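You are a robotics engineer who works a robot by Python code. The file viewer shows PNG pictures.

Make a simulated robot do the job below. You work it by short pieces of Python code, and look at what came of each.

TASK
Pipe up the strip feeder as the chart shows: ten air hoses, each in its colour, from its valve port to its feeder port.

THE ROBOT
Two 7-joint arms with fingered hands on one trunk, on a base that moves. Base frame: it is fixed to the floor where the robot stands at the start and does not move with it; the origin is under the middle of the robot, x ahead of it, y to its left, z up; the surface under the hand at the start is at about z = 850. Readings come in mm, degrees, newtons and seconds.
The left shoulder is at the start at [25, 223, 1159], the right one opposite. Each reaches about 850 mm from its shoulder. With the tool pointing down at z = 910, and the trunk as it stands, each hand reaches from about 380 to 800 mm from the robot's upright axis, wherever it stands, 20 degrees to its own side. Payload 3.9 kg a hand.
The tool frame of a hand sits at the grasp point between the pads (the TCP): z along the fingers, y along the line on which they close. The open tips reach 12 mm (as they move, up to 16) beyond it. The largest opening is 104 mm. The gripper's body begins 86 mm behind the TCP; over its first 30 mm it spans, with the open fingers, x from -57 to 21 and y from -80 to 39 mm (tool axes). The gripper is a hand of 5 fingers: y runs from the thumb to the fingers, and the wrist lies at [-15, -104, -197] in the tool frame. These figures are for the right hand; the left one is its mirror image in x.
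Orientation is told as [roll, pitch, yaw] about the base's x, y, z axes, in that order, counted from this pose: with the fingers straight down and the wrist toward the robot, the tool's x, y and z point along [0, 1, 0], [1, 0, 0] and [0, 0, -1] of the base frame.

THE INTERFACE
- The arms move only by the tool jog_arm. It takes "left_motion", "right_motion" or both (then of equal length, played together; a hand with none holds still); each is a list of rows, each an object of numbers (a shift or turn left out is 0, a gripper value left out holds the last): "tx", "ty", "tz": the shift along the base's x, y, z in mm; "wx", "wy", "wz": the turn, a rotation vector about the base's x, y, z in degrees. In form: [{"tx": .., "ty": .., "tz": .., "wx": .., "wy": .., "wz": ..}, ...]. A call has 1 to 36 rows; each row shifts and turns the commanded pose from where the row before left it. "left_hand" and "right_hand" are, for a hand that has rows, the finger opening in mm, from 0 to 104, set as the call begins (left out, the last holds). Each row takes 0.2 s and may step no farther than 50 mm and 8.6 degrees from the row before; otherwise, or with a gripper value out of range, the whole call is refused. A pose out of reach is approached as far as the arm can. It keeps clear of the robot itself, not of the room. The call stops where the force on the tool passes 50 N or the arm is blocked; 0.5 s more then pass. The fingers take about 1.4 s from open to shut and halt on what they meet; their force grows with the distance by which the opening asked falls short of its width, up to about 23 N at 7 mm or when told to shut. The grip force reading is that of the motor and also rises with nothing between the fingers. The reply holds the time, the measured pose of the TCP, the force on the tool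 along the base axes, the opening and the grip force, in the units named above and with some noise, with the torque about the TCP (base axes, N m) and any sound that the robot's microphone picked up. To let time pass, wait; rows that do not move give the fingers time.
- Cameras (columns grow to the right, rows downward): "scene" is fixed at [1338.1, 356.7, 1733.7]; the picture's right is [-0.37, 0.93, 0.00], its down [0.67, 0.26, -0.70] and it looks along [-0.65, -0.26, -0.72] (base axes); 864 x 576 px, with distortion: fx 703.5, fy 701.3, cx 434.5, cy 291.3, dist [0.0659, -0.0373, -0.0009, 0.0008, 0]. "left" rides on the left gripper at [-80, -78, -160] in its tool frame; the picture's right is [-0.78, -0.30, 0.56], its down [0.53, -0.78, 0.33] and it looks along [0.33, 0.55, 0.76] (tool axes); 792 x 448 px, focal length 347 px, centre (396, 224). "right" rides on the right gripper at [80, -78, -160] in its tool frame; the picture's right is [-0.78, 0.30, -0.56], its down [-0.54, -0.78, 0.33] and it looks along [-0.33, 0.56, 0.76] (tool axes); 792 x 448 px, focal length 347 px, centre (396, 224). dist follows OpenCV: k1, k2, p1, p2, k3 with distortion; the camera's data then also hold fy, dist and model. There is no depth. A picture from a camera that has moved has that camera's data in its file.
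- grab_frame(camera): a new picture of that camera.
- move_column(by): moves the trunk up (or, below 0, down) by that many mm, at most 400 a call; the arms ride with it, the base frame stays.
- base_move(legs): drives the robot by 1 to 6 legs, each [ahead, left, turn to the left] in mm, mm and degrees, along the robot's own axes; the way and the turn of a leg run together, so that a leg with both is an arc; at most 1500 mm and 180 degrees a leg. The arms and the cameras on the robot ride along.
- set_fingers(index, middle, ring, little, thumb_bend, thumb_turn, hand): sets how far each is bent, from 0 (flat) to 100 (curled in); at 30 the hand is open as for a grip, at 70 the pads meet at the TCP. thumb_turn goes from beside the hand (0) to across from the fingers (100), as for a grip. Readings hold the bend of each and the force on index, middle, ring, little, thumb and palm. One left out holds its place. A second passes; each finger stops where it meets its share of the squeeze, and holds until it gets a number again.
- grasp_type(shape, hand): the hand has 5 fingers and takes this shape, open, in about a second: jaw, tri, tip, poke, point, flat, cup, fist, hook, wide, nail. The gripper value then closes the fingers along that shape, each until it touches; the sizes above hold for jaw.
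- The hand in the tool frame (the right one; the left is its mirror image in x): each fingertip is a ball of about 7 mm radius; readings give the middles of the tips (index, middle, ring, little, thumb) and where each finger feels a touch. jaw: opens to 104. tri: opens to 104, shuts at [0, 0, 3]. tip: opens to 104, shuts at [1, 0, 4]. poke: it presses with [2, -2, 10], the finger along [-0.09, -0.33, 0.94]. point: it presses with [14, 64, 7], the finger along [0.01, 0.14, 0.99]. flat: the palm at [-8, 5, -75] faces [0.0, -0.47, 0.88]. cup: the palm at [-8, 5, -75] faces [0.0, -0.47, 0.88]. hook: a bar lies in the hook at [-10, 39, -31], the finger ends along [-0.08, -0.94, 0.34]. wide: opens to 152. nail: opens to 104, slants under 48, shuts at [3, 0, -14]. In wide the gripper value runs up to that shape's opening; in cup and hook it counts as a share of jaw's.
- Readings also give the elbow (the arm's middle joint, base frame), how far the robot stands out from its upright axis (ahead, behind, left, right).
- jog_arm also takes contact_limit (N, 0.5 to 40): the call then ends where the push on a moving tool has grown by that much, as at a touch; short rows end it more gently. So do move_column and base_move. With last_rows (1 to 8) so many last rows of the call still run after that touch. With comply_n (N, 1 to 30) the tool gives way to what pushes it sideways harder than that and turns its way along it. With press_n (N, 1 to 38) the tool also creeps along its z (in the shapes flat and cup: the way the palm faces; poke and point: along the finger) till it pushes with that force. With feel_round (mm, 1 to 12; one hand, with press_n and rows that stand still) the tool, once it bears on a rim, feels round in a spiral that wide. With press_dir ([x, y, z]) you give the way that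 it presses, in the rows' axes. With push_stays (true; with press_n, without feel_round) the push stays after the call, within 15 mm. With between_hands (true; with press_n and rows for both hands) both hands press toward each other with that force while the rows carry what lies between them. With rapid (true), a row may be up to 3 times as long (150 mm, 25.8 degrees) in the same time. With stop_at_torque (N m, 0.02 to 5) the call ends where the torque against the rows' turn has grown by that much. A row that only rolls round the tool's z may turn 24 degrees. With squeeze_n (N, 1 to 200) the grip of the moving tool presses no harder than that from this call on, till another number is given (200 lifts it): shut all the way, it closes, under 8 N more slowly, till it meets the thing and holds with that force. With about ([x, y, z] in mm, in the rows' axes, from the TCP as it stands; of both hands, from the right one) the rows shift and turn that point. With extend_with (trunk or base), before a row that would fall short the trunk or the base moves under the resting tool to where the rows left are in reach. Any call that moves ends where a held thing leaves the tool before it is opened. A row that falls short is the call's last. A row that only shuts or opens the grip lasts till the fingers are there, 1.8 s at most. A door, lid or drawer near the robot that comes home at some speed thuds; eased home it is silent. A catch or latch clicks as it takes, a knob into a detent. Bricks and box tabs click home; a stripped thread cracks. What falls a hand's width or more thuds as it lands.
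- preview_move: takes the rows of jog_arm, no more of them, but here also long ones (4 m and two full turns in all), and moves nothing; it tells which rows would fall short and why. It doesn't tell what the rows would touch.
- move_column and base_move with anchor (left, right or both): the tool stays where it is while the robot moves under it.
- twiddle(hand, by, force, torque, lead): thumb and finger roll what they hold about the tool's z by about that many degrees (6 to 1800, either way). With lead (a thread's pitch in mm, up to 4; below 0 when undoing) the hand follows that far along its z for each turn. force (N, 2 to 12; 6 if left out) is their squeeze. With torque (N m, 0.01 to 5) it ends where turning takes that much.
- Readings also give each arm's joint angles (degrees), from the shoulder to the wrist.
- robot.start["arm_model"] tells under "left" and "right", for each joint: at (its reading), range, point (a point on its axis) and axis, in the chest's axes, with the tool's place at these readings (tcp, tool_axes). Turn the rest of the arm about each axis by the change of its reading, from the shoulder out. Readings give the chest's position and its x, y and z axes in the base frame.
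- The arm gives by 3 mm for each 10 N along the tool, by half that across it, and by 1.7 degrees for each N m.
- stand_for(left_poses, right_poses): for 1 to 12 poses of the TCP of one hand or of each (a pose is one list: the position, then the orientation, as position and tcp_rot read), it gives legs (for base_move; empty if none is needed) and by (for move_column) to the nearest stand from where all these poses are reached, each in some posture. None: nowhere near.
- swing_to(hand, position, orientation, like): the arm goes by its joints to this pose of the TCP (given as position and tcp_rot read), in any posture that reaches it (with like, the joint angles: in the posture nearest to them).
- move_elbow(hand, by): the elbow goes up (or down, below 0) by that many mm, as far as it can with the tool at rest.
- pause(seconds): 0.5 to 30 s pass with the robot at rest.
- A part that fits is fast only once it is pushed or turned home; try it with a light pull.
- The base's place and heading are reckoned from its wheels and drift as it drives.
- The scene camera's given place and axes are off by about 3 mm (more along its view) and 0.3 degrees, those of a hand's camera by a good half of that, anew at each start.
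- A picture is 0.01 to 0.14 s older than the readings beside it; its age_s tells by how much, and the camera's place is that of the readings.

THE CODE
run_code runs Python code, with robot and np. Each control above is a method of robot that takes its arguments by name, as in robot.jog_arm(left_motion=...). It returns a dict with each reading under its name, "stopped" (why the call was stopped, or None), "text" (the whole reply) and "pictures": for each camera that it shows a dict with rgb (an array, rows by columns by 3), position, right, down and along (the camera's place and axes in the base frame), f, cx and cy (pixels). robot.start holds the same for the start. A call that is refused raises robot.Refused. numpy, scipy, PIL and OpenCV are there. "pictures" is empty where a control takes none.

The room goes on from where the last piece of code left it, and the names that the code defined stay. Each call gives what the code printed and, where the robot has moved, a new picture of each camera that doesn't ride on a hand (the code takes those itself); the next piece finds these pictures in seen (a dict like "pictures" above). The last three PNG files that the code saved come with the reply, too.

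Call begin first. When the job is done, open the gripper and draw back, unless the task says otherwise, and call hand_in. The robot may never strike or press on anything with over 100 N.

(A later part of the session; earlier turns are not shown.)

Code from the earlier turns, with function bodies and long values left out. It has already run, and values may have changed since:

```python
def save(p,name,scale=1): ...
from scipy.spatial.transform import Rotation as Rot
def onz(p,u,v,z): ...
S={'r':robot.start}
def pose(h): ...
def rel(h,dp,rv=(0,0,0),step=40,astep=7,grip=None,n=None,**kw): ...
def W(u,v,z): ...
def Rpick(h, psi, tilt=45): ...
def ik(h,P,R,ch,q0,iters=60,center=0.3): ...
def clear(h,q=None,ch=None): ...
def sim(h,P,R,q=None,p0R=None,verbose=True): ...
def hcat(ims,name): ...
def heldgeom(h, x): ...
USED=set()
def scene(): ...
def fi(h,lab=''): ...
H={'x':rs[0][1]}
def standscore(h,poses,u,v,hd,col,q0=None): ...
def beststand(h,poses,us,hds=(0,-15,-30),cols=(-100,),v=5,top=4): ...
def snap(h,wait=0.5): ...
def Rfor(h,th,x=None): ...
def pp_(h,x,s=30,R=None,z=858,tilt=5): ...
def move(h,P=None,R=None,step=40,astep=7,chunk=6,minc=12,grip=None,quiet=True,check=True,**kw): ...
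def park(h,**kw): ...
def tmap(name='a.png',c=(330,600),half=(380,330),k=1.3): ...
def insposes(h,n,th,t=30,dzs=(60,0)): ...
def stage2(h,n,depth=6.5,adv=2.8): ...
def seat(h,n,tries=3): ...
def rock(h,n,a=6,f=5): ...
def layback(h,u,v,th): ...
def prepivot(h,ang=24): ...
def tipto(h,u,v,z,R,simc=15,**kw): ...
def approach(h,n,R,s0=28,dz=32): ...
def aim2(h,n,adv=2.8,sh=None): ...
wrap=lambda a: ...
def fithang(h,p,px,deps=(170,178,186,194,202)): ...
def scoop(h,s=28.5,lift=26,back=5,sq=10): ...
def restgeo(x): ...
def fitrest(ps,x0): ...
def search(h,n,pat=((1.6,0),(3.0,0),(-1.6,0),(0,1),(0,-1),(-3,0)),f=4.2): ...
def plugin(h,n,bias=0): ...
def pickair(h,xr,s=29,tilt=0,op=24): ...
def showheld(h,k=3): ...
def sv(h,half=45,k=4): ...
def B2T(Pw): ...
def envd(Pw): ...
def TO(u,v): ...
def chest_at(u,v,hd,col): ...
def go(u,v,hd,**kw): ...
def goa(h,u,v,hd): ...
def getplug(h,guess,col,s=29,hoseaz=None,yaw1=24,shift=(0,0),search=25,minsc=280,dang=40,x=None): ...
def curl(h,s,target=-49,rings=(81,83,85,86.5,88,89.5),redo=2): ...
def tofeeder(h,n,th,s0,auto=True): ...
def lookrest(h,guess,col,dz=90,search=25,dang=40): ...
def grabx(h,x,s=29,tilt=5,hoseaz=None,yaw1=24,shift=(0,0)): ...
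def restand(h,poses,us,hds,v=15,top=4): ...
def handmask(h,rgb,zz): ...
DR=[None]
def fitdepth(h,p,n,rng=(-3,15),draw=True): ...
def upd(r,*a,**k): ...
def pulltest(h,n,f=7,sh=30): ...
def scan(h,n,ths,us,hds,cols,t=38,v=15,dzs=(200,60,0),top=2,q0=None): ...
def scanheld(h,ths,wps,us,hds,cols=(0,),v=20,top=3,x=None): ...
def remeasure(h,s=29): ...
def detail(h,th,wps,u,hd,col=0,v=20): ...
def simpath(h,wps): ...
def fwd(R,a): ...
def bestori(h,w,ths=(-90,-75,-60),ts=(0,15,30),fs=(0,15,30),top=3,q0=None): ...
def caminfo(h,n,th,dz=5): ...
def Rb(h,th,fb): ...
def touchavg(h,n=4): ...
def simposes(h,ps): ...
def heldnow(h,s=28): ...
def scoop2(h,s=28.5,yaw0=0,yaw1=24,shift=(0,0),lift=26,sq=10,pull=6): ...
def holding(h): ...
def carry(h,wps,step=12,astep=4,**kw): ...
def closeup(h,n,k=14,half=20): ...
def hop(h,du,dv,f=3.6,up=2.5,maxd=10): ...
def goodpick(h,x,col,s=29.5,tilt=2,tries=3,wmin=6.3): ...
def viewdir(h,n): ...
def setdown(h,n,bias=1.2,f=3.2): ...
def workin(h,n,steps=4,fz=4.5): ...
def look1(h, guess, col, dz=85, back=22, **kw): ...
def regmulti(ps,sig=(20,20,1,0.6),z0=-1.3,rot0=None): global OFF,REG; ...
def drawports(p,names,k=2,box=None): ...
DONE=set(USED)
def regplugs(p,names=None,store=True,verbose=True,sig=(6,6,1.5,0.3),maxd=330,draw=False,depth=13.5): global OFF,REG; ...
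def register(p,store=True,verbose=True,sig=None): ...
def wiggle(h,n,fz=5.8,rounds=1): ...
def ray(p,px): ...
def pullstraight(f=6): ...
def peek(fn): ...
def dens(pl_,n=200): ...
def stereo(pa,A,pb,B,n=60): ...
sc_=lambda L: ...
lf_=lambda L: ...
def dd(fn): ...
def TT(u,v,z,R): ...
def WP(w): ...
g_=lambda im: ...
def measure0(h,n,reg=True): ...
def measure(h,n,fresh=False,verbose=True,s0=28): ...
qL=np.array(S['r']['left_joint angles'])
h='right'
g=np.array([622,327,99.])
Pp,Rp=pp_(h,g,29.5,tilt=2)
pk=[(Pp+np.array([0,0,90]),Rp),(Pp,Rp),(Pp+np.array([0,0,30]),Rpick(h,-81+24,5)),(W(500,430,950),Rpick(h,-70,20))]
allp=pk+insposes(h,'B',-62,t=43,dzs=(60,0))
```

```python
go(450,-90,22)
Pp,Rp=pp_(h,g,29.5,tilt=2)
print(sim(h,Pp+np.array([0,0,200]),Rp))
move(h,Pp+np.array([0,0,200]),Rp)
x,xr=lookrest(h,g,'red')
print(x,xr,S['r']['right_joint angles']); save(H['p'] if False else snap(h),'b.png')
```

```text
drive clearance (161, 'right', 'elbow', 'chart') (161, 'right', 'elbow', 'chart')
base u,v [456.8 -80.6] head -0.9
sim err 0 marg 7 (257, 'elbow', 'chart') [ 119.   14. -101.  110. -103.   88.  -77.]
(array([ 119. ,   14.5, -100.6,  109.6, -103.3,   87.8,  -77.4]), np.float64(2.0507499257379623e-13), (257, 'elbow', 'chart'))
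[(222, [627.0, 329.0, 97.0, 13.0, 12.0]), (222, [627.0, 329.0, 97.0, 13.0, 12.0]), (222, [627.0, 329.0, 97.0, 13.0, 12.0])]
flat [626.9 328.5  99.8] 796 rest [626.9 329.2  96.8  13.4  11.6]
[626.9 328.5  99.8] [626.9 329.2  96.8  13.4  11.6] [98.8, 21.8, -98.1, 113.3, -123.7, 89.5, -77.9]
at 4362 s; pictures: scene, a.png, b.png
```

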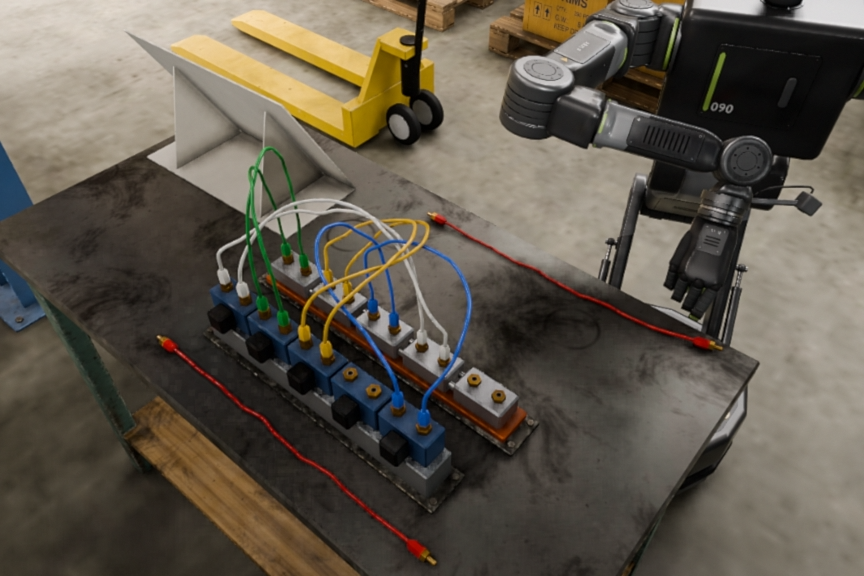

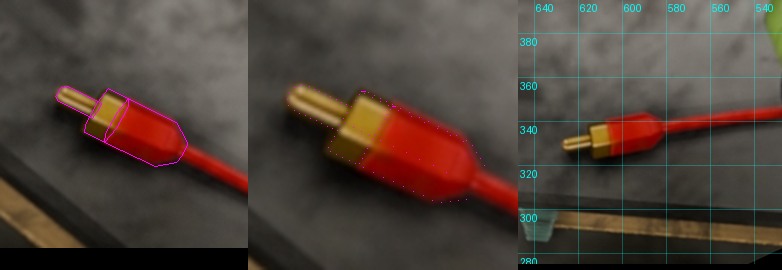

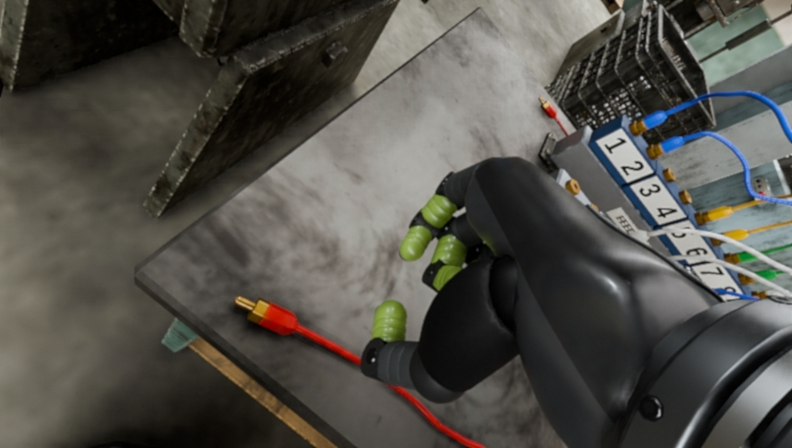

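```python
ok,x=goodpick(h,(x+xr[:3])/2,'red',tilt=2)
print(ok,x)
if ok:
    ok=scoop2(h,29.5,yaw0=0,shift=(0,8))
    print(ok,H['x'],S['r']['right_finger forces'],S['r']['right_bend'])
    hcat([H['sv'],sv(h,k=4),showheld(h)],'a.png')
```

```text
idx [  2.6  10.  -13.9] mid [ -8.   -3.7 -57.2] thumb [  1.7 -12.7 -14.9] touch [[2.6, 4.9, -11.6], None, None, None, [1.6, -8.5, -13.2]] ff [20.5, 0.0, 0.1, 0.0, 21.5, 0.0] w 7.1 F [-0.6, 0.9, 0.2] pos [593.2 334.7 851.1]
w 7.1 pin [  2.2  -1.9 -12.8]
True [626.9 328.9  98.3]
held [5.0, 1.0, -7.0, 31.0, -64.0, 14.0, 2.0] 187 [73.0, 100.0, 78.0, 60.0, 50.0, 99.0] [10.9, 0.0, 0.0, 0.0, 12.0, 0.0] [[-24.8, -7.4, -14.5], [-42.8, 21.1, -11.8]]
held [6.0, -2.0, -7.0, 30.0, -62.0, 7.0, 1.0] 201 [74.0, 100.0, 79.0, 79.0, 50.0, 100.0] [9.8, 0.0, 0.0, 0.1, 10.3, 0.1] [[-25.3, -9.4, -18.5], [-35.5, -6.9, -25.1]]
 ring 81.5 [80.0, 81.0] ff 10.4 10.5 x [6.0, -2.0, -7.0, 30.0, -59.0, 7.0, 1.0] 202
 ring 83 [82.0, 82.0] ff 10.9 10.5 x [6.0, -2.0, -7.0, 30.0, -58.0, 6.0, 1.0] 200
 ring 84.5 [84.0, 84.0] ff 9.0 9.4 x [4.0, -1.0, -8.0, 32.0, -44.0, 1.0, 44.0] 202
True [  4.   -1.3  -7.5  32.3 -43.8   0.7  44. ] [8.9, 0.1, 0.0, 0.0, 8.9, 0.0] [74.0, 100.0, 84.0, 84.0, 50.0, 100.0]
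at 4414 s; pictures: scene, a.png
```

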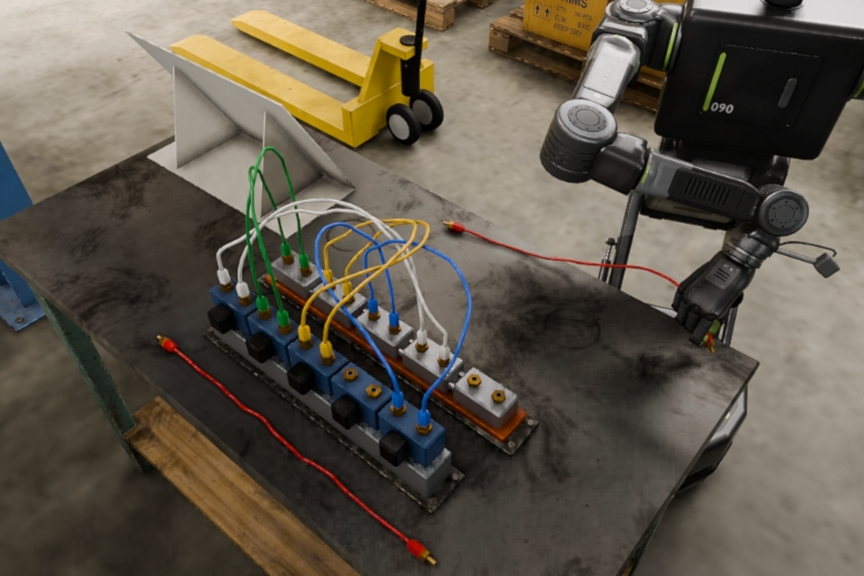

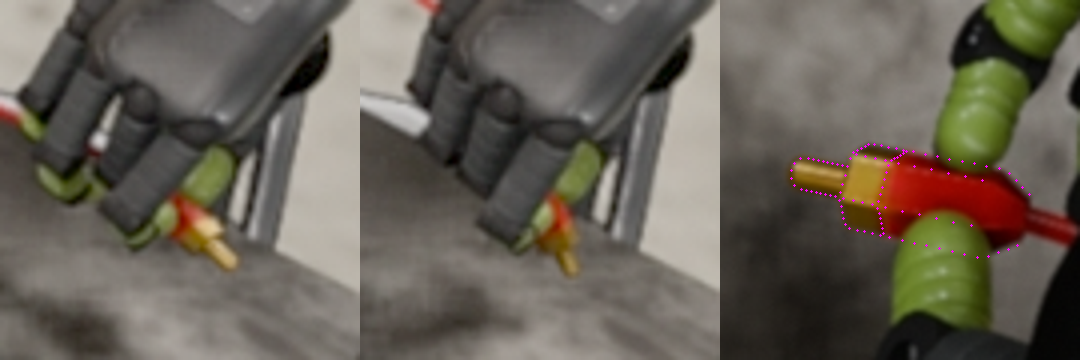

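```python
Rv=Rfor(h,-88)
wps=[TT(600,410,900,Rpick(h,-80,12)),TT(545,510,935,Rpick(h,-88,28)),TT(470,570,955,Rv),TT(420,600,957,Rv)]
simpath(h,wps)
ok=carry(h,wps); print(ok,S['r']['right_joint angles'])
p=snap(h); print(regplugs(p,sig=(15,15,1.2,0.6),maxd=380)); save(p,'b.png'); heldnow(h,31)
```

```text
[571. 428. 900.] sim err 0 marg 24 (115, 'palm', 'table') [ 104.   18. -110.   99. -120.   83.  -90.]
[508. 523. 935.] sim err 0 marg 27 (155, 'palm', 'table') [ 107.   14. -115.   78. -114.   88. -109.]
[428. 577. 955.] sim err 0 marg 25 (136, 'palm', 'feeder') [ 108.   14. -121.   67. -117.   90. -125.]
[376. 603. 957.] sim err 0 marg 26 (123, 'palm', 'feeder') [ 108.   20. -121.   68. -120.   87. -129.]
[571. 428. 900.] ff 8.7 8.6 gap 24.4 (135, 'palm', 'table')
[508. 523. 935.] ff 8.9 8.5 gap 24.4 (171, 'palm', 'feeder')
[428. 577. 955.] ff 8.9 8.5 gap 24.4 (135, 'palm', 'feeder')
[376. 603. 957.] ff 8.7 8.3 gap 24.4 (123, 'palm', 'feeder')
True [105.8, 21.7, -116.6, 68.8, -123.2, 89.1, -130.1]
regplugs [-48.5 -14.7  -0.8  -4.9] {'1': 203, '2': 206, 'C': 136, 'D': 126, 'E': 94} {'A': [-0.2, 0.1], 'B': [0.1, -0.3]}
[-48.5 -14.7  -0.8  -4.9]
held [4.0, -2.0, -8.0, 32.0, -38.0, 3.0, 59.0] 185 [74.0, 100.0, 84.0, 84.0, 50.0, 100.0] [8.8, 0.0, 0.1, 0.0, 8.3, 0.0] [[-24.3, -15.4, -29.3], [-34.6, -12.7, -36.1]]
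at 4430 s; pictures: scene, b.png
```

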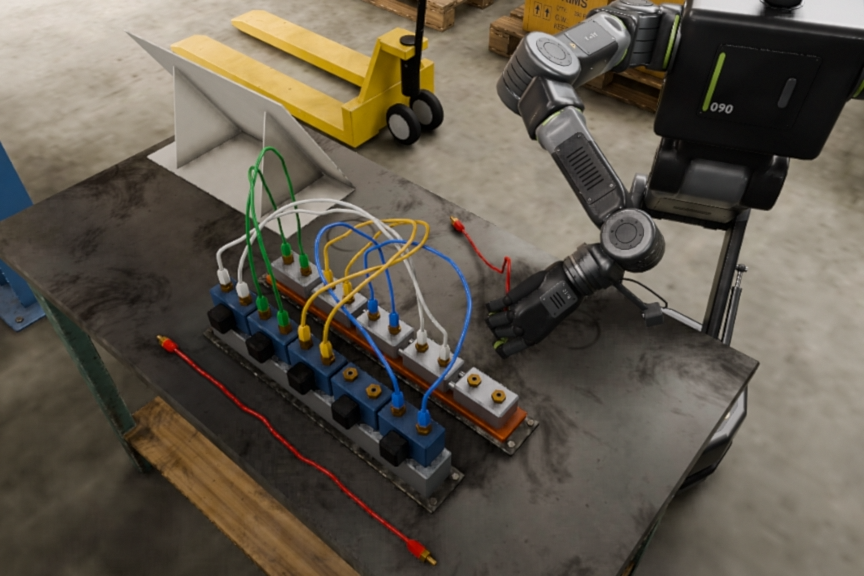

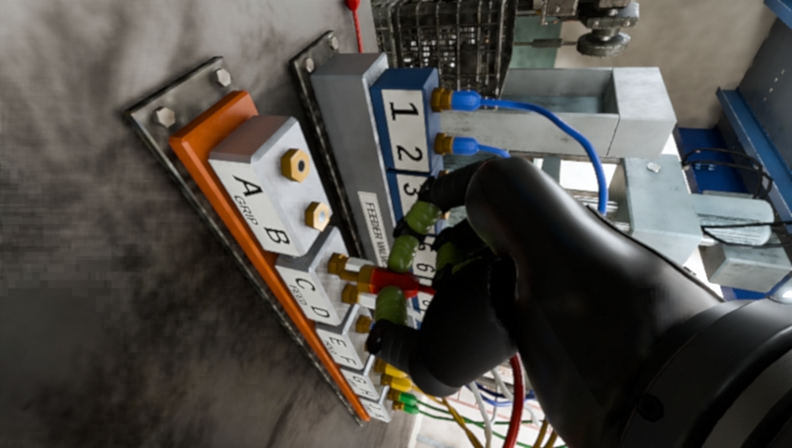

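```python
H['x'][4]=-42
Rv=Rfor(h,-86)
approach(h,'B',Rv,31)
print(H['x'])
```

```text
regplugs [-50.4 -14.8  -0.7  -4.8] {'1': 205, '2': 66, 'C': 197, 'D': 180, 'E': 199} {'A': [-0.2, -0.2], 'B': [0.0, 0.1]}
pin [ 4.2 -0.5 -7.9] held [  3.6  -1.7  -7.5  32.4 -42.9  -0.6  56.6] score 194 tip-port [ 1.8 -3.  33.9] lean [ 0.6 -3.2]
 [74.0, 100.0, 84.0, 84.0, 50.0, 100.0] idx [  6.7  10.6 -13.1] mid [ -7.6  -2.  -58.9] th [  3.4 -13.6 -12.1] ff [8.9, 0.0, 0.1, 0.1, 8.2, 0.0] [[6.4, 7.3, -8.5], None, None, None, [1.9, -7.7, -7.7]] None
regplugs [-49.8 -11.6  -2.1  -4.7] {'1': 204, '2': 67, 'C': 160, 'D': 148, 'E': 191} {'A': [-0.3, -0.3], 'B': [0.1, 0.2]}
pin [ 4.2 -0.5 -7.9] held [  3.7  -1.5  -7.5  32.6 -41.9  -0.7  50.1] score 184 tip-port [-0.9 -0.1 14.6] lean [-1.  -0.3]
[  3.7  -1.5  -7.5  32.6 -41.9  -0.7  50.1]
at 4444 s; pictures: scene, a.png, b.png
```

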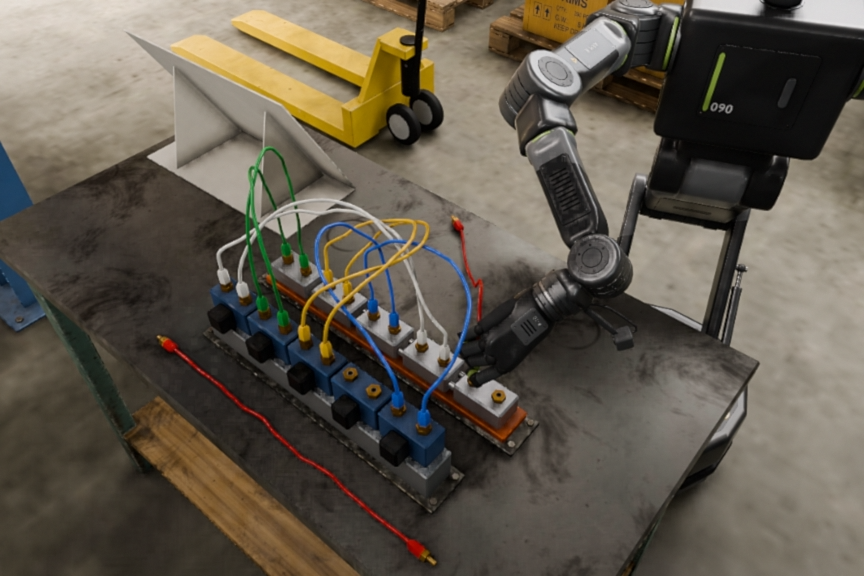

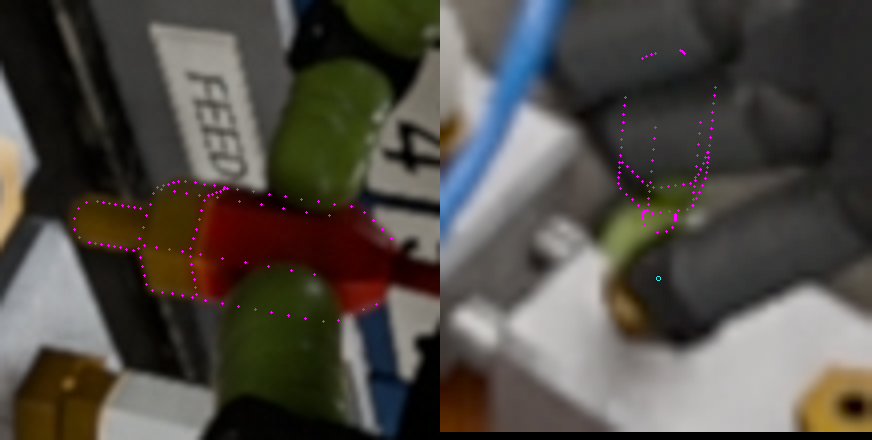

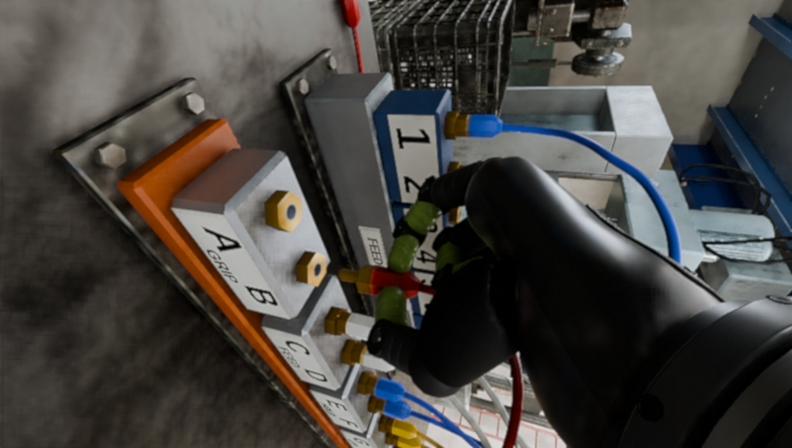

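```python
d=setdown(h,'B',bias=2.3); print(d)
```

```text
regplugs [-49.6 -15.   -1.3  -4.8] {'1': 206, '2': 53, 'C': 137, 'D': 128, 'E': 190, 'F': 174} {'A': [-0.2, -0.5], 'B': [-0.0, 0.3]}
pin [ 4.2 -0.5 -7.9] held [  3.7  -1.6  -7.4  32.3 -43.8  -0.5  57.2] score 177 tip-port [-1.5  2.1  6.9] lean [1.9 0.1]
regplugs [-50.4 -13.6  -2.2  -4.8] {'1': 204, '2': 41, 'C': 137, 'D': 119, 'E': 191, 'F': 174} {'A': [-0.3, -0.5], 'B': [0.0, 0.4]}
pin [ 4.2 -0.5 -7.9] held [  3.8  -1.6  -7.5  32.3 -42.9   0.   56.5] score 177 tip-port [-1.2  1.5  4.1] lean [-0.4  0.6]
went down 10.5 from 4.1 [0.3 1.5 4. ]
regplugs [-48.9 -13.7  -0.4  -4.9] {'1': 214, '2': 31, 'C': 118, 'D': 99, 'E': 176, 'F': 179} {'A': [-0.0, -0.0]}
B depth 3.7 lean -0.0 score 157
 [74.0, 100.0, 84.0, 84.0, 50.0, 100.0] idx [  6.7  10.6 -13.1] mid [ -7.6  -2.  -58.9] th [  3.4 -13.6 -12.1] ff [10.8, 0.1, 0.0, 0.1, 8.8, 0.1] [[6.1, 7.0, -7.6], None, None, None, [1.7, -7.8, -9.1]] None
3.6776540150068886
at 4466 s; pictures: scene, a.png
```

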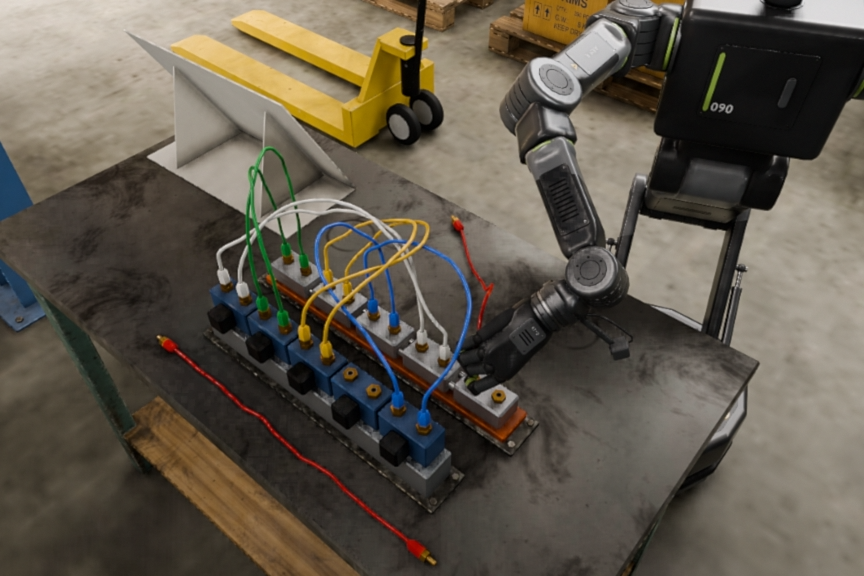

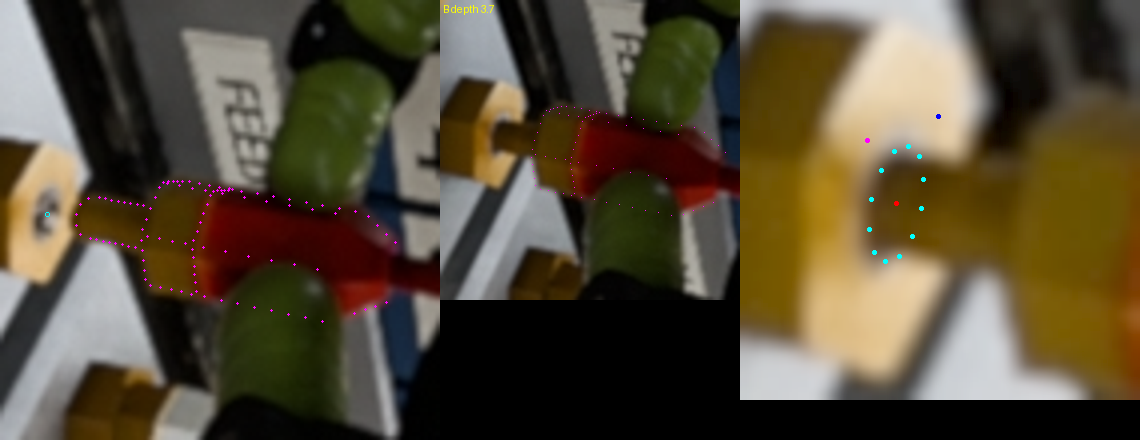

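```python
d=wiggle(h,'B',fz=6.3); print(d); fi(h)
if d<6.3:
    d=wiggle(h,'B',fz=6.8); print(d); fi(h)
```

```text
[0.4 1.2 5.3] 10.5 9.1
   [-0.7  0.6  4.6] 9.9 9.3
   [0.2 1.4 4.2] 10.7 8.6
   [-1.2  0.2  4.2] 9.2 9.3
   [-0.7  1.4  6.1] 9.9 8.6
   [-1.2  0.4  6.4] 10.1 8.9
regplugs [-48.5 -15.8  -1.1  -4.9] {'1': 212, '2': 33, 'C': 71, 'D': 82, 'E': 168, 'F': 185} {'A': [-0.0, -0.0]}
B depth 6.1 lean -1.9 score 150
6.124009395704817
 [75.0, 100.0, 84.0, 84.0, 50.0, 100.0] idx [  6.4  10.1 -13.7] mid [ -7.6  -2.  -58.9] th [  1.5 -13.1 -13.5] ff [9.9, 0.0, 0.0, 0.0, 9.1, 0.1] [[6.0, 7.2, -8.4], None, None, None, [1.8, -7.5, -9.6]] None
   [-1.1  0.2  6.2] 9.0 9.8
   [-2.  -1.3  5.9] 8.4 10.0
   [-0.9  0.1  5.9] 8.9 8.7
   [-1.  -0.8  5.9] 8.5 9.3
   [-1.1  0.8  6.8] 9.8 8.8
   [-1.1  1.5  6.3] 9.9 8.7
regplugs [-49.1 -15.5  -0.7  -5. ] {'1': 208, '2': 32, 'C': 69, 'D': 77, 'E': 174, 'F': 186} {'A': [-0.1, -0.0]}
B depth 7.2 lean -2.6 score 147
7.2300635524641805
 [75.0, 100.0, 84.0, 84.0, 50.0, 100.0] idx [  6.4  10.1 -13.7] mid [ -7.6  -2.  -58.9] th [  1.5 -13.1 -13.5] ff [9.9, 0.1, 0.0, 0.1, 8.8, 0.0] [[5.0, 7.0, -9.3], None, None, None, [0.3, -7.4, -8.6]] None
at 4489 s; pictures: scene, b.png
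```

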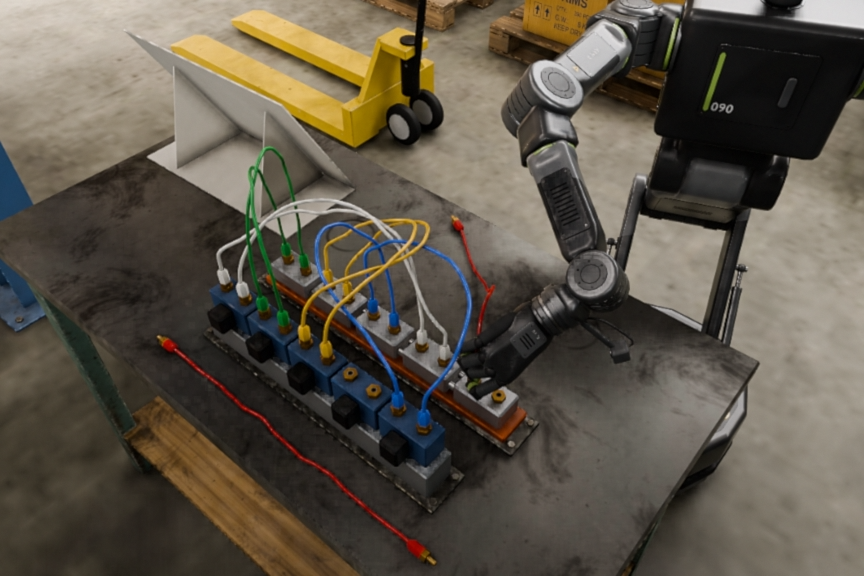

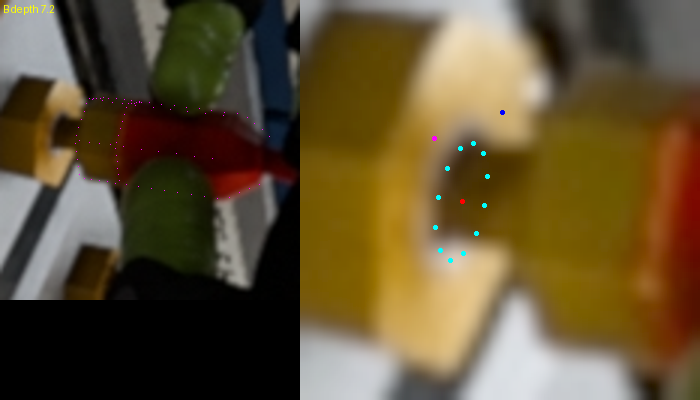

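```python
def openrl(h,to=66):
    for i in range(5):
        r=upd(robot.set_fingers(hand=h,ring=to,little=to+2))
        if r[h+'_bend'][2]<to+3: break
    print(r[h+'_bend'],r[h+'_finger forces'],r[h+'_force'],r[h+'_fingertips'][2:4])
openrl(h,68)
p=snap(h); DR[0]=(1,10); d,im=fitdepth(h,p,'B')
if d>6:
    d2,im=stage2(h,'B',7); hcat([g_(im)],'a.png'); save(snap(h),'b.png')
```

```text
[73.0, 100.0, 70.0, 74.0, 50.0, 100.0] [11.6, 0.0, 0.1, 0.0, 15.3, 0.0] [-2.9, 2.3, 7.8] [[-28.3, 8.3, 0.1], [-39.4, 3.1, -17.9]]
B depth 8.3 lean -5.7 score 149
B depth 7.0 lean 3.6 score 203
pinch error [ 1.9 -0.2 -0.8]
at 4510 s; pictures: scene, a.png, b.png
```

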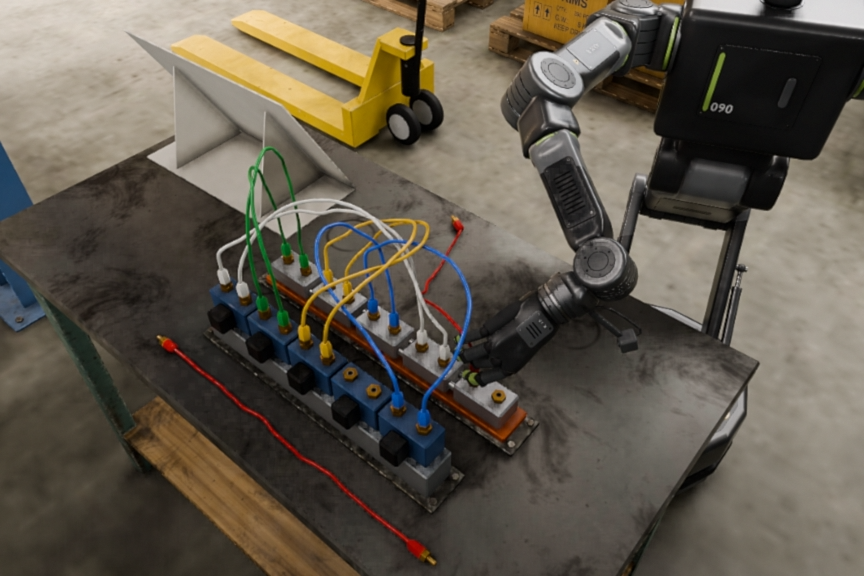

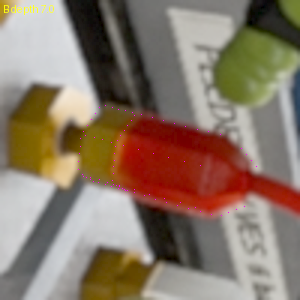

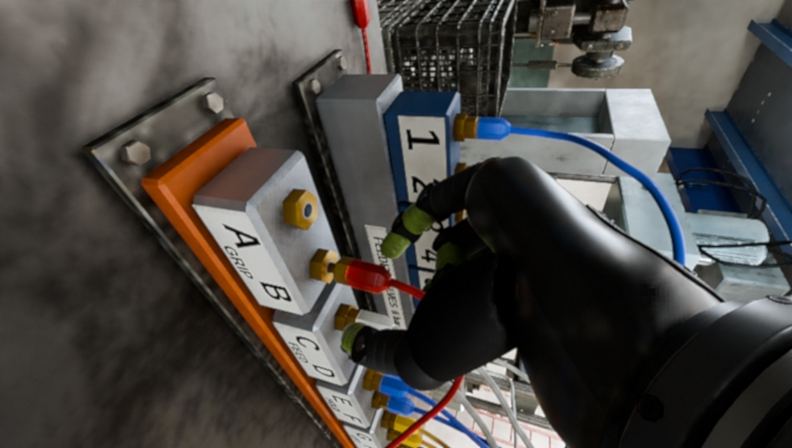

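```python
DR[0]=(4,15)
d,im=aim2(h,'B')
ok,d,im=seat(h,'B'); print(ok,d)
hcat([g_(im)],'a.png'); save(snap(h),'b.png')
```

```text
B depth 6.9 lean 3.5 score 200
pinch error [-0.2  0.3 -0.3]
closed 22.8 [11.1, 0.0, 0.0, 0.1, 12.0, 0.1]
push 3/0 7/1 10/2 11/1 6/0 9/1 dz -13.1 False
B depth 10.0 lean 0.5 score 191
B depth 10.1 lean 0.4 score 191
pinch error [  0.2   0.6 -11.4]
B depth 10.0 lean -1.3 score 192
pinch error [-1.  -0.1 -1. ]
closed 17.7 [7.4, 0.0, 0.0, 0.0, 7.0, 0.0]
   [sound] ['heard: snap']
['heard: snap']
push 8/0 10/1 12/0 dz -5.3 True
B depth 14.9 lean 1.2 score 206
True 14.927289071883742
at 4554 s; pictures: scene, a.png, b.png
```

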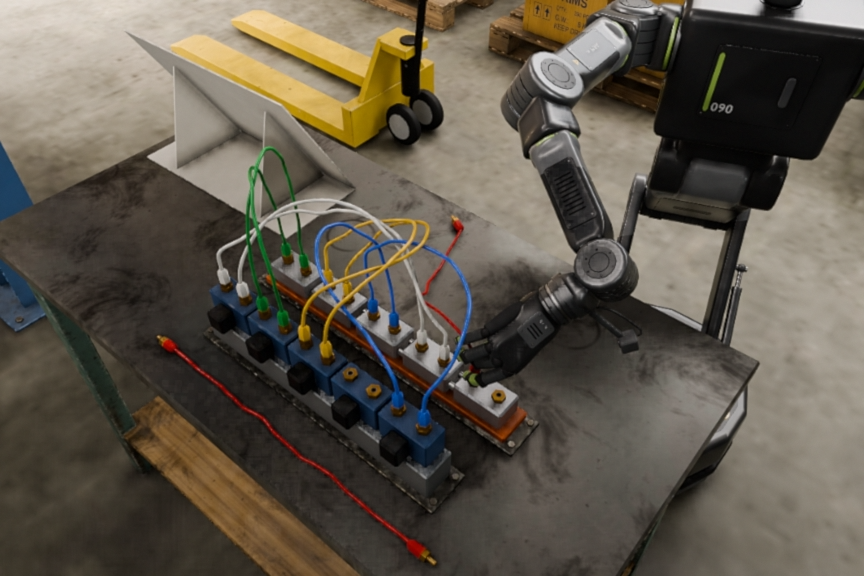

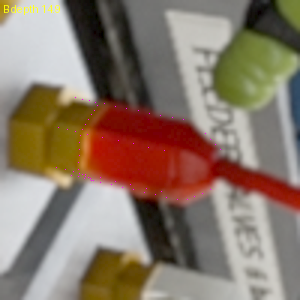

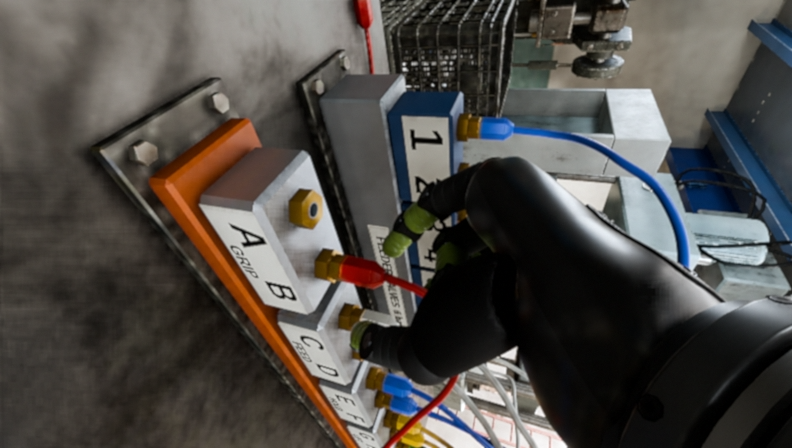

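```python
DR[0]=None; DONE.add('B'); USED.add('B')
r=rel(h,np.array([0,0,10.]),step=6,contact_limit=8); print(r['stopped'])
openrl(h,52)
r=rel(h,W(75,-5,35)-W(0,0,0),step=12,contact_limit=8); print(r['stopped'],r['right_force'])
r=rel(h,W(40,-60,50)-W(0,0,0),step=20,contact_limit=8); print(r['stopped'],r['right_force'])
r=upd(robot.grasp_type(shape='nail',hand=h))
P,R=pose(h); move(h,P+W(0,-60,130)-W(0,0,0),Rpick(h,-80,10))
park(h); tmap()
```

```text
None
[56.0, 100.0, 52.0, 54.0, 55.0, 99.0] [0.0, 0.0, 0.0, 0.0, 0.1, 0.0] [0.0, 0.8, -0.3] [[-28.7, 31.4, -0.1], [-41.8, 29.7, -11.8]]
None [0.0, -0.2, -0.2]
None [-0.4, 0.7, 0.3]
at 4572 s; pictures: scene, a.png
```

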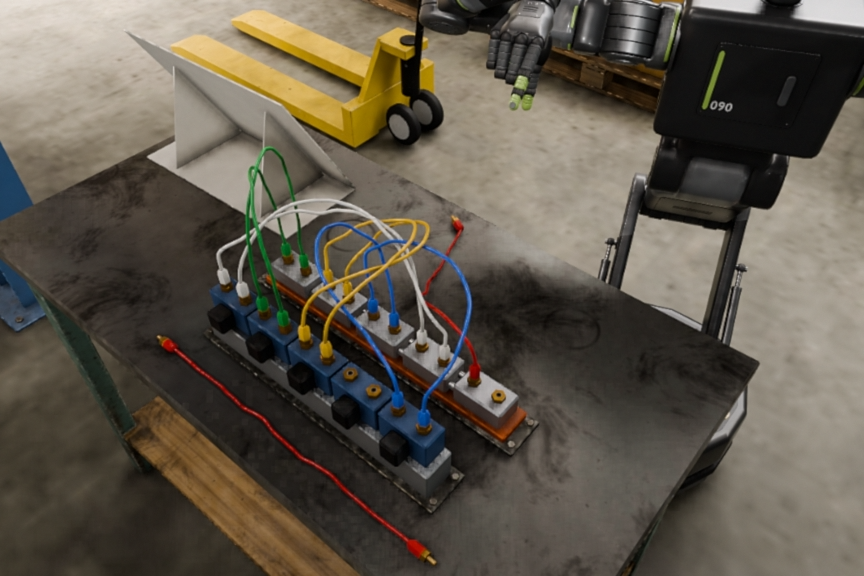

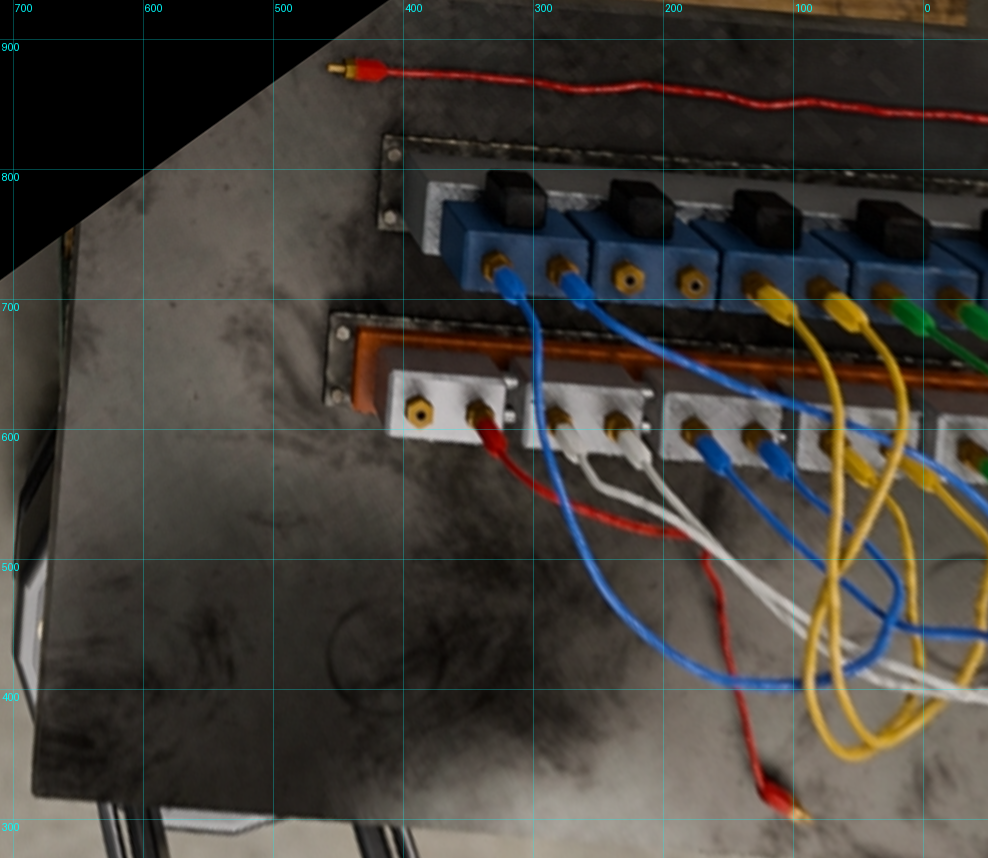

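```python
ps=scene()
for nm,px,z in (('jack wheel',(402,142),0),('jack wheel2',(428,128),0),('jack front',(355,146),20),('pallet',(712,130),0),('pallet2',(500,50),0),('pallet3',(790,50),0)):
    X=onz(ps,px[0],px[1],z); print(nm,B2T(X).round())
h='left'
g=np.array([90,300,-128.])
Pp,Rp=pp_(h,g,29.5,tilt=2)
pk=[(Pp+np.array([0,0,90]),Rp),(Pp,Rp),(W(*TO(45,390),865),Rpick(h,55,2)),(W(*TO(45,390),890),Rpick(h,31,5))]
for v_ in (-120,-200):
    print(v_); beststand(h,pk,us=(50,150,250),hds=(-30,-45,-60,-75),cols=(0,),v=v_,top=5)
```

```text
Traceback (most recent call last):
  File "code417", line 3, in <module>
    X=onz(ps,px[0],px[1],z); print(nm,B2T(X).round())
  File "code2", line 13, in onz
    o,w=ray(p,u,v); return o+w*(z-o[2])/w[2]
        ~~~^^^^^^^
TypeError: ray() takes 2 positional arguments but 3 were given
at 4574 s; pictures: none, as the robot has not moved
```

```python
def onz2(p,px,z):
    r=ray(p,np.array(px,float))
    o,w=(np.array(r[0]),np.array(r[1])) if isinstance(r,tuple) else (np.array(p['position']),np.array(r))
    return o+w*(z-o[2])/w[2]
for nm,px,z in (('jack wheel',(402,142),0),('jack wheel2',(428,128),0),('jack front',(355,146),20),('pallet',(712,130),0),('pallet2',(500,50),0),('pallet3',(790,50),0)):
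    X=onz2(ps,px,z); print(nm,B2T(X).round())
h='left'
g=np.array([90,300,-128.])
Pp,Rp=pp_(h,g,29.5,tilt=2)
pk=[(Pp+np.array([0,0,90]),Rp),(Pp,Rp),(W(*TO(45,390),865),Rpick(h,55,2)),(W(*TO(45,390),890),Rpick(h,31,5))]
for v_ in (-120,-200):
    print(v_); beststand(h,pk,us=(50,150,250),hds=(-30,-45,-60,-75),cols=(0,),v=v_,top=5)
```

```text
jack wheel [-1013.  -736.     1.]
jack wheel2 [-998. -893.    1.]
jack front [-1125.  -563.    21.]
pallet [  -27. -1696.     1.]
pallet2 [-1187. -1687.     1.]
pallet3 [  -42. -2660.     1.]
-120
(np.float64(21.5), 250, -30, 0, array([ 76.,  33., -80.,  99.,  47., -68.,  43.]))
(np.float64(9.3), 250, -45, 0, array([ 72.,  54., -77., 112.,  45., -70.,  52.]))
(np.float64(9.1), 150, -30, 0, array([ 71.,  50., -76., 113.,  49., -66.,  40.]))
(np.float64(2.7), 50, -30, 0, array([ 59.,  68., -65., 123.,  53., -61.,  32.]))
(np.float64(-32.2), 250, -60, 0, array([ 59.,  76., -67., 125.,  44., -69.,  59.]))
-200
(np.float64(35.0), 250, -30, 0, array([ 74.,  31., -74.,  82.,  53., -62.,  27.]))
(np.float64(24.2), 150, -30, 0, array([ 70.,  47., -71.,  97.,  56., -61.,  25.]))
(np.float64(22.3), 250, -45, 0, array([ 70.,  54., -71.,  98.,  51., -64.,  37.]))
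(np.float64(18.9), 50, -30, 0, array([ 62.,  63., -63., 105.,  61., -57.,  17.]))
(np.float64(12.9), 150, -45, 0, array([ 59.,  70., -63., 110.,  55., -59.,  33.]))
at 4574 s; pictures: none, as the robot has not moved
```

```python
from scipy.spatial.transform import Slerp
xl=np.array([-3.7,-1.5,-9,31.5,-45,5,30.])
def simfull(h,seq,q,x):
    tip=heldgeom(h,x)[0]; prev=None
    for stand,(u,v,z),R in seq:
        P=W(*TO(u,v),z)-R@tip
        if prev is None: n=1; prev=(stand,P,R)
        else: n=8
        sl=Slerp([0,1],Rot.from_matrix([prev[2],R])); mm=999; me=0; mc=(999,)
        for t in np.linspace(0,1,n+1)[1:]:
            s_=np.array(prev[0])*(1-t)+np.array(stand)*t
            ch=chest_at(s_[0],s_[1],s_[2],0)
            o=ik(h,prev[1]*(1-t)+P*t,sl(t).as_matrix(),ch,q,iters=25)
            q,err,marg=o[0],o[1],o[2]
            mm=min(mm,marg); me=max(me,err); c=clear(h,q,ch); mc=c if c[0]<mc[0] else mc
        print(stand,(u,v,z),'err %.0f marg %.0f'%(me,mm),mc,np.round(q).tolist())
        prev=(stand,P,R)
    return q
s1=(150,-200,-30); s2=(80,-70,-58); s3=(50,20,-75)
seq=[(s1,(45,390,880),Rpick(h,40,5)),(s1,(140,450,1000),Rpick(h,60,20)),(s1,(250,550,1130),fwd(Rpick(h,85,25),8)),(s2,(250,550,1130),fwd(Rpick(h,85,25),8)),
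(s2,(280,700,1140),fwd(Rpick(h,105,28),8)),(s3,(280,700,1140),fwd(Rpick(h,105,28),8)),(s3,(295,822,1115),fwd(Rfor(h,135,xl),6)),(s3,(295,822,1010),Rfor(h,140,xl)),(s3,(295.6,781,975),Rfor(h,140,xl)),(s3,(295.6,781,975),Rfor(h,150,xl))]
q=simfull(h,seq,np.array([70,47,-71,97,56,-61,25.]),xl)
```

```text
Traceback (most recent call last):
  File "code419", line 22, in <module>
    q=simfull(h,seq,np.array([70,47,-71,97,56,-61,25.]),xl)
  File "code419", line 15, in simfull
    mm=min(mm,marg); me=max(me,err); c=clear(h,q,ch); mc=c if c[0]<mc[0] else mc
ValueError: The truth value of an array with more than one element is ambiguous. Use a.any() or a.all()
at 4574 s; pictures: none, as the robot has not moved
```

```python
o=ik(h,Pp,Rp,chest_at(150,-200,-30,0),np.array([70,47,-71,97,56,-61,25.])); print(o)
dd(standscore)
```

```text
(array([ 56.3,  60. , -68. , 115.8,  38.6, -66.6,  55.7]), np.float64(5.684341886080802e-14), array([113.7,  83. ,  79. ,  28.2, 125.4,  48.4, 116.3]), array([[ -14.4,  307.1, 1159.5],
       [  41. ,  349. , 1159.5],
       [ 132.8,  368.8, 1130.2],
       [ 349.7,  395.5, 1058.2],
       [ 342. ,  297.5, 1048.2],
       [ 286.8,   99.5, 1041.6],
       [ 306.5,   72.9,  997.7]]))
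standscore 
chest_at u, v hd, col CALL4 =ch np .array|self q0 JIF_NOT_NONEto L1 QN h [] JUMP_FORWARDto L2 q0 float CALL2 =q 1000000000.0 =worst bLIST0 =qs 
poses GET_ITER FOR_ITERto L4 UNPACK_SEQUENCE2 =_=P, R 
ik h, P R, ch q 35 ('iters',) CALL_KW6 UNPACK_SEQUENCE4 =_=q, err =_=marg, pts marg .copy|self CALL0 =marg min q 3 [] 25 - 144 q 3 [] - CALL2 marg 3 =SUBSCR min <code object <genexpr> at 0x7f358be0d470, file "code64", line 5> MAKE_FUNCTION body h, q ch CALL3 GET_ITER CALL0 CALL1 =c 
min worst min marg .min|self CALL0 35 CALL2 err 2 * - min 0 c 45 - CALL2 + CALL2 =worst, qs .append|self np .round|self q CALL1 CALL1 JUMP_BACKWARDto L3 
END_FOR 
worst, qs bTUPLE2 RETURN_VALUE
at 4574 s; pictures: none, as the robot has not moved
```

```python
def simfull(h,seq,q,x):
    tip=heldgeom(h,x)[0]; prev=None
    for stand,(u,v,z),R in seq:
        P=W(*TO(u,v),z)-R@tip
        if prev is None: n=1; prev=(stand,P,R)
        else: n=8
        sl=Slerp([0,1],Rot.from_matrix([prev[2],R])); mm=999; me=0; mc=(999,)
        for t in np.linspace(0,1,n+1)[1:]:
            s_=np.array(prev[0])*(1-t)+np.array(stand)*t
            ch=chest_at(s_[0],s_[1],s_[2],0)
            q,err,marg,_=ik(h,prev[1]*(1-t)+P*t,sl(t).as_matrix(),ch,q,iters=25)
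            mm=min(mm,marg.min()); me=max(me,err); c=clear(h,q,ch); mc=c if c[0]<mc[0] else mc
        print(stand,(u,v,z),'err %.0f marg %.0f'%(me,mm),mc,np.round(q).tolist())
        prev=(stand,P,R)
    return q
q=simfull(h,seq,np.array([70,47,-71,97,56,-61,25.]),xl)
```

```text
(150, -200, -30) (45, 390, 880) err 0 marg 47 (110, 'palm', 'table') [70.0, 48.0, -70.0, 97.0, 52.0, -65.0, 33.0]
(150, -200, -30) (140, 450, 1000) err 0 marg 30 (126, 'palm', 'table') [96.0, 53.0, -85.0, 97.0, 53.0, -85.0, 42.0]
(150, -200, -30) (250, 550, 1130) err 0 marg 21 (224, 'cam', 'chart') [112.0, 49.0, -92.0, 74.0, 48.0, -94.0, 39.0]
(80, -70, -58) (250, 550, 1130) err 0 marg 1 (235, 'cam', 'chart') [59.0, 132.0, -42.0, 125.0, 70.0, -90.0, 52.0]
(80, -70, -58) (280, 700, 1140) err 0 marg 16 (235, 'cam', 'chart') [21.0, 124.0, -28.0, 85.0, 72.0, -84.0, 55.0]
(50, 20, -75) (280, 700, 1140) err 0 marg 2 (243, 'cam', 'chart') [76.0, 145.0, -59.0, 108.0, 58.0, -100.0, 45.0]
(50, 20, -75) (295, 822, 1115) err 0 marg 4 (217, 'upper', 'chart') [4.0, 117.0, -56.0, 33.0, 96.0, -92.0, 38.0]
(50, 20, -75) (295, 822, 1010) err 1 marg 9 (114, 'palm', 'valves') [-33.0, 99.0, -15.0, 11.0, 90.0, -95.0, 32.0]
(50, 20, -75) (295.6, 781, 975) err 0 marg 19 (73, 'cam', 'valves') [8.0, 111.0, -69.0, 49.0, 103.0, -87.0, 54.0]
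(50, 20, -75) (295.6, 781, 975) err 0 marg 19 (74, 'cam', 'valves') [2.0, 104.0, -62.0, 33.0, 105.0, -96.0, 52.0]
at 4574 s; pictures: none, as the robot has not moved
```

```python
s1=(150,-200,-30); s2=(120,-130,-55); s3=(100,-20,-72)
for s4 in ((90,25,-75),(110,25,-82)):
    seq=[(s1,(45,390,880),Rpick(h,40,5)),(s1,(140,450,1000),Rpick(h,60,20)),(s1,(250,580,1135),fwd(Rpick(h,85,25),8)),(s2,(250,580,1135),fwd(Rpick(h,85,25),8)),
    (s2,(280,700,1140),fwd(Rpick(h,100,28),8)),(s3,(280,700,1140),fwd(Rpick(h,100,28),8)),(s3,(290,780,1130),fwd(Rpick(h,118,32),8)),(s4,(290,780,1130),fwd(Rpick(h,118,32),8)),(s4,(295,815,1110),fwd(Rfor(h,133,xl),6)),(s4,(295,815,1010),Rfor(h,137,xl)),(s4,(295.6,781,975),Rfor(h,140,xl)),(s4,(295.6,781,975),Rfor(h,148,xl))]
    q=simfull(h,seq,np.array([70,47,-71,97,56,-61,25.]),xl)
```

```text
(150, -200, -30) (45, 390, 880) err 0 marg 47 (110, 'palm', 'table') [70.0, 48.0, -70.0, 97.0, 52.0, -65.0, 33.0]
(150, -200, -30) (140, 450, 1000) err 0 marg 30 (126, 'palm', 'table') [96.0, 53.0, -85.0, 97.0, 53.0, -85.0, 42.0]
(150, -200, -30) (250, 580, 1135) err 0 marg 24 (218, 'cam', 'chart') [110.0, 45.0, -88.0, 64.0, 46.0, -91.0, 34.0]
(120, -130, -55) (250, 580, 1135) err 0 marg 4 (237, 'cam', 'chart') [93.0, 96.0, -58.0, 105.0, 43.0, -111.0, 34.0]
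(120, -130, -55) (280, 700, 1140) err 0 marg 5 (238, 'cam', 'chart') [100.0, 79.0, -64.0, 67.0, 25.0, -103.0, 26.0]
(100, -20, -72) (280, 700, 1140) err 0 marg 6 (245, 'cam', 'chart') [60.0, 137.0, -55.0, 103.0, 64.0, -92.0, 50.0]
(100, -20, -72) (290, 780, 1130) err 0 marg 11 (237, 'palm', 'valves') [27.0, 129.0, -51.0, 73.0, 78.0, -85.0, 58.0]
(90, 25, -75) (290, 780, 1130) err 0 marg 10 (237, 'palm', 'valves') [41.0, 137.0, -60.0, 86.0, 75.0, -89.0, 61.0]
(90, 25, -75) (295, 815, 1110) err 0 marg 12 (211, 'cam', 'valves') [3.0, 123.0, -56.0, 47.0, 100.0, -92.0, 46.0]
(90, 25, -75) (295, 815, 1010) err 0 marg 22 (113, 'palm', 'valves') [-6.0, 109.0, -49.0, 38.0, 100.0, -93.0, 46.0]
(90, 25, -75) (295.6, 781, 975) err 0 marg 23 (73, 'cam', 'valves') [1.0, 113.0, -61.0, 53.0, 105.0, -89.0, 58.0]
(90, 25, -75) (295.6, 781, 975) err 0 marg 19 (74, 'cam', 'valves') [-5.0, 109.0, -56.0, 43.0, 107.0, -96.0, 57.0]
(150, -200, -30) (45, 390, 880) err 0 marg 47 (110, 'palm', 'table') [70.0, 48.0, -70.0, 97.0, 52.0, -65.0, 33.0]
(150, -200, -30) (140, 450, 1000) err 0 marg 30 (126, 'palm', 'table') [96.0, 53.0, -85.0, 97.0, 53.0, -85.0, 42.0]
(150, -200, -30) (250, 580, 1135) err 0 marg 24 (218, 'cam', 'chart') [110.0, 45.0, -88.0, 64.0, 46.0, -91.0, 34.0]
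(120, -130, -55) (250, 580, 1135) err 0 marg 4 (237, 'cam', 'chart') [93.0, 96.0, -58.0, 105.0, 43.0, -111.0, 34.0]
(120, -130, -55) (280, 700, 1140) err 0 marg 5 (238, 'cam', 'chart') [100.0, 79.0, -64.0, 67.0, 25.0, -103.0, 26.0]
(100, -20, -72) (280, 700, 1140) err 0 marg 6 (245, 'cam', 'chart') [60.0, 137.0, -55.0, 103.0, 64.0, -92.0, 50.0]
(100, -20, -72) (290, 780, 1130) err 0 marg 11 (237, 'palm', 'valves') [27.0, 129.0, -51.0, 73.0, 78.0, -85.0, 58.0]
(110, 25, -82) (290, 780, 1130) err 0 marg 5 (237, 'palm', 'valves') [48.0, 142.0, -67.0, 86.0, 73.0, -90.0, 60.0]
(110, 25, -82) (295, 815, 1110) err 0 marg 7 (211, 'cam', 'valves') [14.0, 124.0, -71.0, 48.0, 101.0, -90.0, 46.0]
(110, 25, -82) (295, 815, 1010) err 0 marg 24 (113, 'palm', 'valves') [13.0, 111.0, -73.0, 39.0, 103.0, -91.0, 46.0]
(110, 25, -82) (295.6, 781, 975) err 0 marg 25 (73, 'cam', 'valves') [16.0, 115.0, -80.0, 54.0, 107.0, -87.0, 58.0]
(110, 25, -82) (295.6, 781, 975) err 0 marg 21 (74, 'cam', 'valves') [15.0, 110.0, -80.0, 44.0, 110.0, -94.0, 57.0]
at 4574 s; pictures: none, as the robot has not moved
```

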